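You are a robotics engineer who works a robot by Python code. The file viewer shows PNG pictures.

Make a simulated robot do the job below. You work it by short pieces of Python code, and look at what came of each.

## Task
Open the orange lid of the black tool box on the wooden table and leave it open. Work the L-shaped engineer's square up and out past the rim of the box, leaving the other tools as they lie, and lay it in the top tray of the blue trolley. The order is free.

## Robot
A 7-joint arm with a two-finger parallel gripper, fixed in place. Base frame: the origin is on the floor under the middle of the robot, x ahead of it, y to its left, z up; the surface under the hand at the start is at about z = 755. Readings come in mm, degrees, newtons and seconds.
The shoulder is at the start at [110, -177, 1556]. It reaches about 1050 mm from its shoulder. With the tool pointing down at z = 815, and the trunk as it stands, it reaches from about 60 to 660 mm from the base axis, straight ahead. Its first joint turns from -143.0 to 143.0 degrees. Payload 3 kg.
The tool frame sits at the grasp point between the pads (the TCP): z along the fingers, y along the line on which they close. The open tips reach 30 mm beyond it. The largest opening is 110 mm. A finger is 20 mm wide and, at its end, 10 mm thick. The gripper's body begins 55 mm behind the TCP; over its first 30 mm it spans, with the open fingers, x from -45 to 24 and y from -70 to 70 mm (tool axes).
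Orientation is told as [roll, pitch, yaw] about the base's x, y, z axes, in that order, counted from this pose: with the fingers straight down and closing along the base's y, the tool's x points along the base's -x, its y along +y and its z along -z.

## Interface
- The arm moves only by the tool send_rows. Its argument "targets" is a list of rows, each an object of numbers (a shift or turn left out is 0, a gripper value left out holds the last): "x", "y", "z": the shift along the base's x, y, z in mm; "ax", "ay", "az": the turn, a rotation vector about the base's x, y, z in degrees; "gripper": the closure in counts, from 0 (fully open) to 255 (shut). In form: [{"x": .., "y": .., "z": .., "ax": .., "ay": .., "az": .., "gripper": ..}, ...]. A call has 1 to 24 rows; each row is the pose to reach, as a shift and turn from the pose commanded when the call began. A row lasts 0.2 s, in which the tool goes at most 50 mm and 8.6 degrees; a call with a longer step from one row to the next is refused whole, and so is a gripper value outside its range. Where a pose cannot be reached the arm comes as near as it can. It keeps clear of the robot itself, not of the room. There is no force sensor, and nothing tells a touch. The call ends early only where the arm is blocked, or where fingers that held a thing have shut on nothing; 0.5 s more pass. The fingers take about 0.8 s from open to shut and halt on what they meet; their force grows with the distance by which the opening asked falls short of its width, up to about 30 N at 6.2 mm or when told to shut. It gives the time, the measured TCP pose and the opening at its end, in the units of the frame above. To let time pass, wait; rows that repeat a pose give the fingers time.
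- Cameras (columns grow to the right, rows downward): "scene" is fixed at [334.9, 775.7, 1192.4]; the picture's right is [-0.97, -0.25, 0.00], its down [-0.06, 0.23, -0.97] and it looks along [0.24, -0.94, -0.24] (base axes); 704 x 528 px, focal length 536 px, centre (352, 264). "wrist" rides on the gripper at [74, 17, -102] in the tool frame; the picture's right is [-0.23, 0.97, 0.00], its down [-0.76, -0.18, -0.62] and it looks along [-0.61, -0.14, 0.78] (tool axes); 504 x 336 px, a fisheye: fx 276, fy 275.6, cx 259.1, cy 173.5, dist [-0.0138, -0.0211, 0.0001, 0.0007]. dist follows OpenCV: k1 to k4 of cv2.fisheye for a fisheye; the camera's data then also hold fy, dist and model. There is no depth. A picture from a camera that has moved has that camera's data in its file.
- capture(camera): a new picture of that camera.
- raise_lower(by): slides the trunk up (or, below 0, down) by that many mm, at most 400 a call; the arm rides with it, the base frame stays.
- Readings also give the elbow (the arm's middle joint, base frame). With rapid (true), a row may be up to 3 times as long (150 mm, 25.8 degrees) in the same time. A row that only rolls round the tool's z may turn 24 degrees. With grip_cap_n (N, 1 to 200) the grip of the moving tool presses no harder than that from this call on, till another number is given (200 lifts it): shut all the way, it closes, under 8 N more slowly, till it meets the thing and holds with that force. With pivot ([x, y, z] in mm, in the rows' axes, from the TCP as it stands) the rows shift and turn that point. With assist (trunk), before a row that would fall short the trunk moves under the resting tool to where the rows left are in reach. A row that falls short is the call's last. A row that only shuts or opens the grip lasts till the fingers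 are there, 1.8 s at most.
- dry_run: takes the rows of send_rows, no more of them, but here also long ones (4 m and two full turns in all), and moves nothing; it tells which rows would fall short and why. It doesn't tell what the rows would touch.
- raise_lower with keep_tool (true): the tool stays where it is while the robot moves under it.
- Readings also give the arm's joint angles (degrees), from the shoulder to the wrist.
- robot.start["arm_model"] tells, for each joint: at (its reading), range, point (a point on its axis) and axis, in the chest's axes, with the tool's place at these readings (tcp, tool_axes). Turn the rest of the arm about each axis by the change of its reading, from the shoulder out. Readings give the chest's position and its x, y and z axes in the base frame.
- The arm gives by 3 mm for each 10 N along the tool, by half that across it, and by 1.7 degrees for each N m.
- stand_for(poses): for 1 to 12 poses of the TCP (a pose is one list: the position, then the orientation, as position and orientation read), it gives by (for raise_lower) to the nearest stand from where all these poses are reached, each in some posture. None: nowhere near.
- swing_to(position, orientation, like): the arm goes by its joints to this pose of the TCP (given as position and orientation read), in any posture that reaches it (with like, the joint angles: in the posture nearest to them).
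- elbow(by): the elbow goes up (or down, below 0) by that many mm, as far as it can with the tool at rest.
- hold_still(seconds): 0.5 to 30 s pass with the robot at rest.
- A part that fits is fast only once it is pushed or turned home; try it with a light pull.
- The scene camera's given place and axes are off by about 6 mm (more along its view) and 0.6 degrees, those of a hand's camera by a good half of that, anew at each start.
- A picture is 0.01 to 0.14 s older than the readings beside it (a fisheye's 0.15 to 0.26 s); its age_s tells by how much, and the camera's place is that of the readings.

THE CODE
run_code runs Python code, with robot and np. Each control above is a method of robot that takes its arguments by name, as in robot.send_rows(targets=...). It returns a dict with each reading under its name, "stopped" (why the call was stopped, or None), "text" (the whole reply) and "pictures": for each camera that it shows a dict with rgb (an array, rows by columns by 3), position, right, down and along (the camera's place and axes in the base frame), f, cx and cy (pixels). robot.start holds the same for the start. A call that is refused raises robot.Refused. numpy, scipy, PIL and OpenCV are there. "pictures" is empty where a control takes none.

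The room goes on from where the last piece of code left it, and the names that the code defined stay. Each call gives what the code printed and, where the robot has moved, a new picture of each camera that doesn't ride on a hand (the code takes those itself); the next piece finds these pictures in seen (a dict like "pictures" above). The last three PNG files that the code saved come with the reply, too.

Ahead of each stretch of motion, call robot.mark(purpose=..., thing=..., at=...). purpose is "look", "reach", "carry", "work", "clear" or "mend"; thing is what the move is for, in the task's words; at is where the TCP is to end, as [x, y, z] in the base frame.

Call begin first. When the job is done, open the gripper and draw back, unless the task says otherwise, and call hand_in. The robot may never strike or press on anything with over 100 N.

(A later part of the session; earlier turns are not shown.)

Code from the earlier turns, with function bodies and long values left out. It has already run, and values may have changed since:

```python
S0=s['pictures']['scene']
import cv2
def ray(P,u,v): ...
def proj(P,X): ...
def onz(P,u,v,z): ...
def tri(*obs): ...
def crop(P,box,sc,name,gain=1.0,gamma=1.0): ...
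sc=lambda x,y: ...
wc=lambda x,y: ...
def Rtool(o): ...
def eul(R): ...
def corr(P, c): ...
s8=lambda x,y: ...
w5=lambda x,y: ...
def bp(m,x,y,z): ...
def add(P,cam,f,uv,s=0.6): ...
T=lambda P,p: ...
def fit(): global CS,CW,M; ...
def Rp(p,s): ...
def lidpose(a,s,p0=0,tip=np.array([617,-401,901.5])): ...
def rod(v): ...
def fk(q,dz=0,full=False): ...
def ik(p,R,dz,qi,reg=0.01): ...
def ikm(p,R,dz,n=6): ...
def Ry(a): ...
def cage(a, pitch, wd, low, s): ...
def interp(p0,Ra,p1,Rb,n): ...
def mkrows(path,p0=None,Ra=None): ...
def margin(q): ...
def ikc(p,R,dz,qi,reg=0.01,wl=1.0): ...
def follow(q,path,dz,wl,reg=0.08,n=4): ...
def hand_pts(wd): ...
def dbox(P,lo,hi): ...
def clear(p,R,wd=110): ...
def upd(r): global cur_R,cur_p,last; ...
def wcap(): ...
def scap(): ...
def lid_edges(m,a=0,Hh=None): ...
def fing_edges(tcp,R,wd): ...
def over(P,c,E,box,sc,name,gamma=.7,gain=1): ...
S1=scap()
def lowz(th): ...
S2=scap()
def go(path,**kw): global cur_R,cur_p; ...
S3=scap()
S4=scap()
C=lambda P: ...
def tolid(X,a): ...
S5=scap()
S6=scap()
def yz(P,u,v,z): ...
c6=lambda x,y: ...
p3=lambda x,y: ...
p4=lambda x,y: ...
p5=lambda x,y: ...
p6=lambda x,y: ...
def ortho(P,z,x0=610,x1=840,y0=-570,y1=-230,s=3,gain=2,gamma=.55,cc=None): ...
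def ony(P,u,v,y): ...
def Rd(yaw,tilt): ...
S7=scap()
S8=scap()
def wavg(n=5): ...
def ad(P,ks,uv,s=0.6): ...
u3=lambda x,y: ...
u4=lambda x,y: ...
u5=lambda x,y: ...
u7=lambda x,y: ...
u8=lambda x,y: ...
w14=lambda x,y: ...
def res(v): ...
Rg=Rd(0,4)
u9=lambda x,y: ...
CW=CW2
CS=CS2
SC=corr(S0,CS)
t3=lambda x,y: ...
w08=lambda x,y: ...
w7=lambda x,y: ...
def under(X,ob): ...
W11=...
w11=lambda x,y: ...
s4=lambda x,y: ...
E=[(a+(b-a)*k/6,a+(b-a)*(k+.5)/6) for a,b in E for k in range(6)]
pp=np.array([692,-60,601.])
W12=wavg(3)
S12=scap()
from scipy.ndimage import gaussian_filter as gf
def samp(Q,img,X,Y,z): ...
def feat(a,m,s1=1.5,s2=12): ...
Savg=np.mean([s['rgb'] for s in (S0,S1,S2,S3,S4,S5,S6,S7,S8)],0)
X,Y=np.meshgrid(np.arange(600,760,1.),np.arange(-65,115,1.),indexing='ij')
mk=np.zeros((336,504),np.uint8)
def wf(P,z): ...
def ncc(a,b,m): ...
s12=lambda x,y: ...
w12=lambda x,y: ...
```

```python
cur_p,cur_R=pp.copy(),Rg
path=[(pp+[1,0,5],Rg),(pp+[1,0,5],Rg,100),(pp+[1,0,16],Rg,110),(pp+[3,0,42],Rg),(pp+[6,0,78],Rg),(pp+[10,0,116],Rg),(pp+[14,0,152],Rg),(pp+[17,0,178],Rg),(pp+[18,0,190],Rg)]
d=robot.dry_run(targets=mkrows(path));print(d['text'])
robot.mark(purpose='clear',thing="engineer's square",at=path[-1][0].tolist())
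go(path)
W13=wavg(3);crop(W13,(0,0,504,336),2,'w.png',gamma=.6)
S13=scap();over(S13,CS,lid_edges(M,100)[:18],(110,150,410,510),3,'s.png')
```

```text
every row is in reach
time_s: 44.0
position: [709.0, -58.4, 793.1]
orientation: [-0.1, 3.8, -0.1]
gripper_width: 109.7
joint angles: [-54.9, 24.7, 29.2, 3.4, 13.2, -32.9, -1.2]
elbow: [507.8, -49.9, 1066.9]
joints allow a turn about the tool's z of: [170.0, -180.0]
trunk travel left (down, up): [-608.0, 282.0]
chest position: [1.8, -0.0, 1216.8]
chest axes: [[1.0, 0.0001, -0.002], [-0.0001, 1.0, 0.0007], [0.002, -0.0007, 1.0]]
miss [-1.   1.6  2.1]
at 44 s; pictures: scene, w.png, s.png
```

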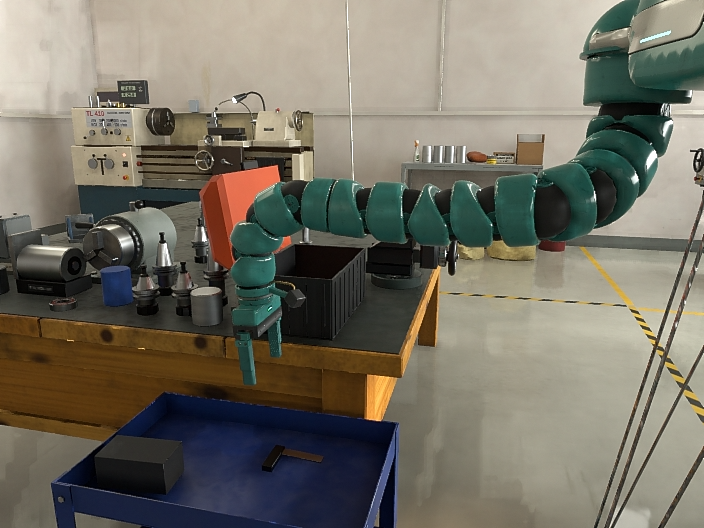

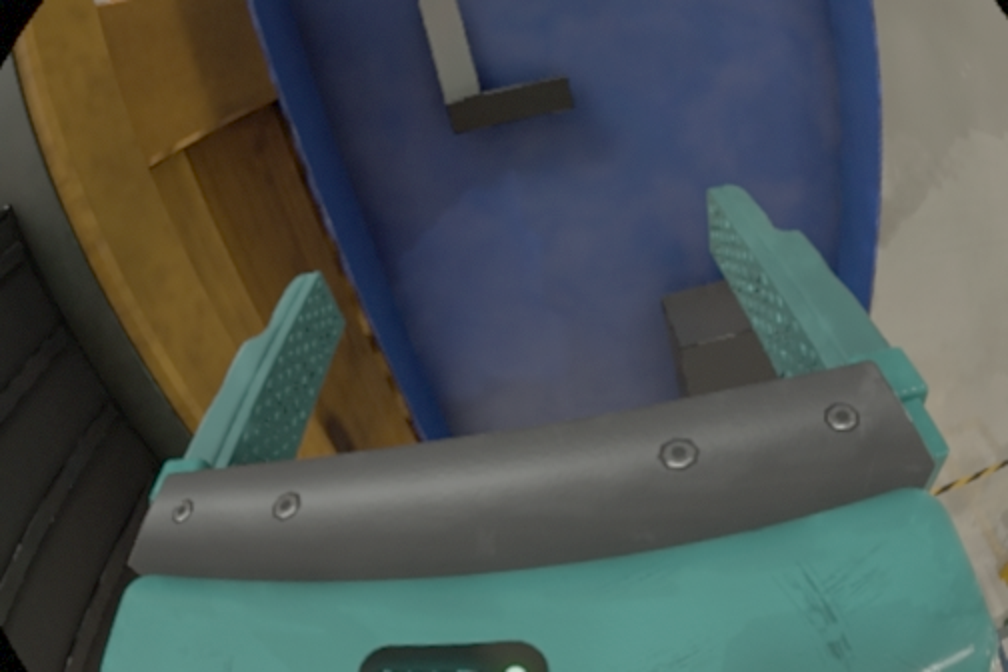

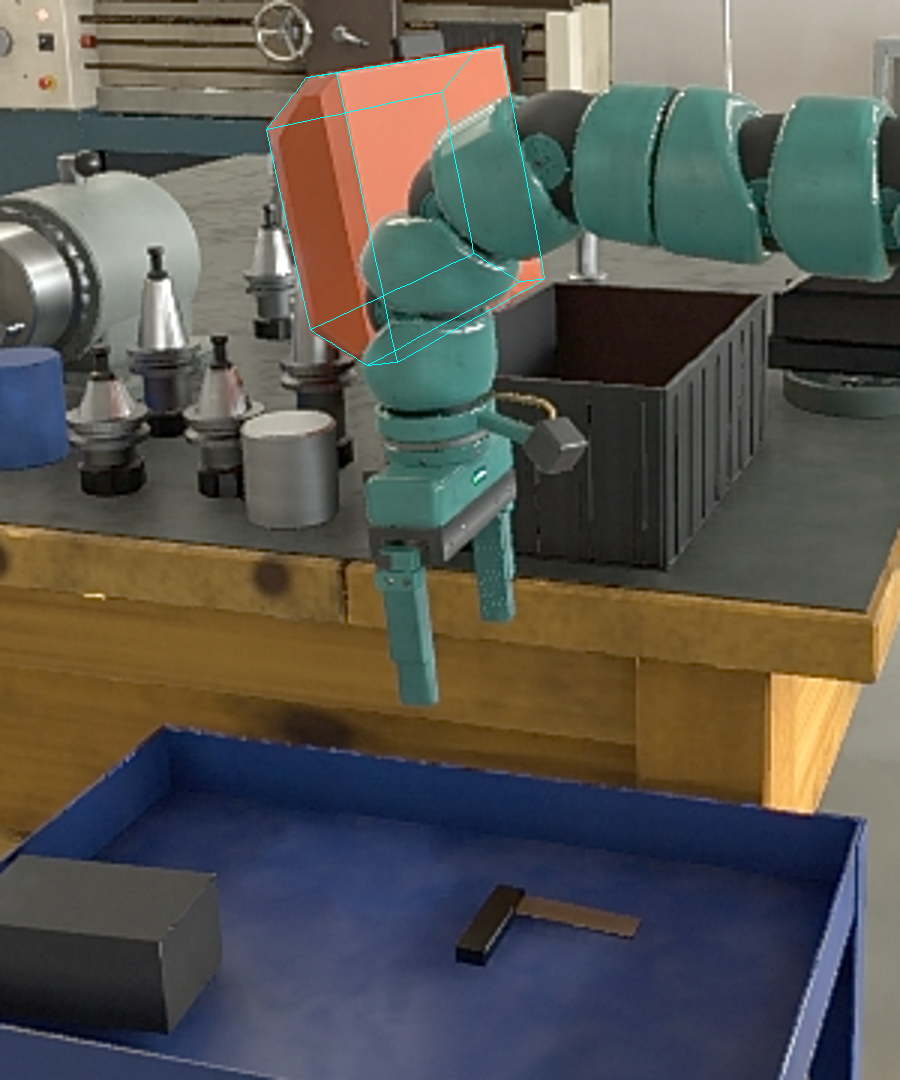

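Request:
hand_in()

```text
Handed in.
```

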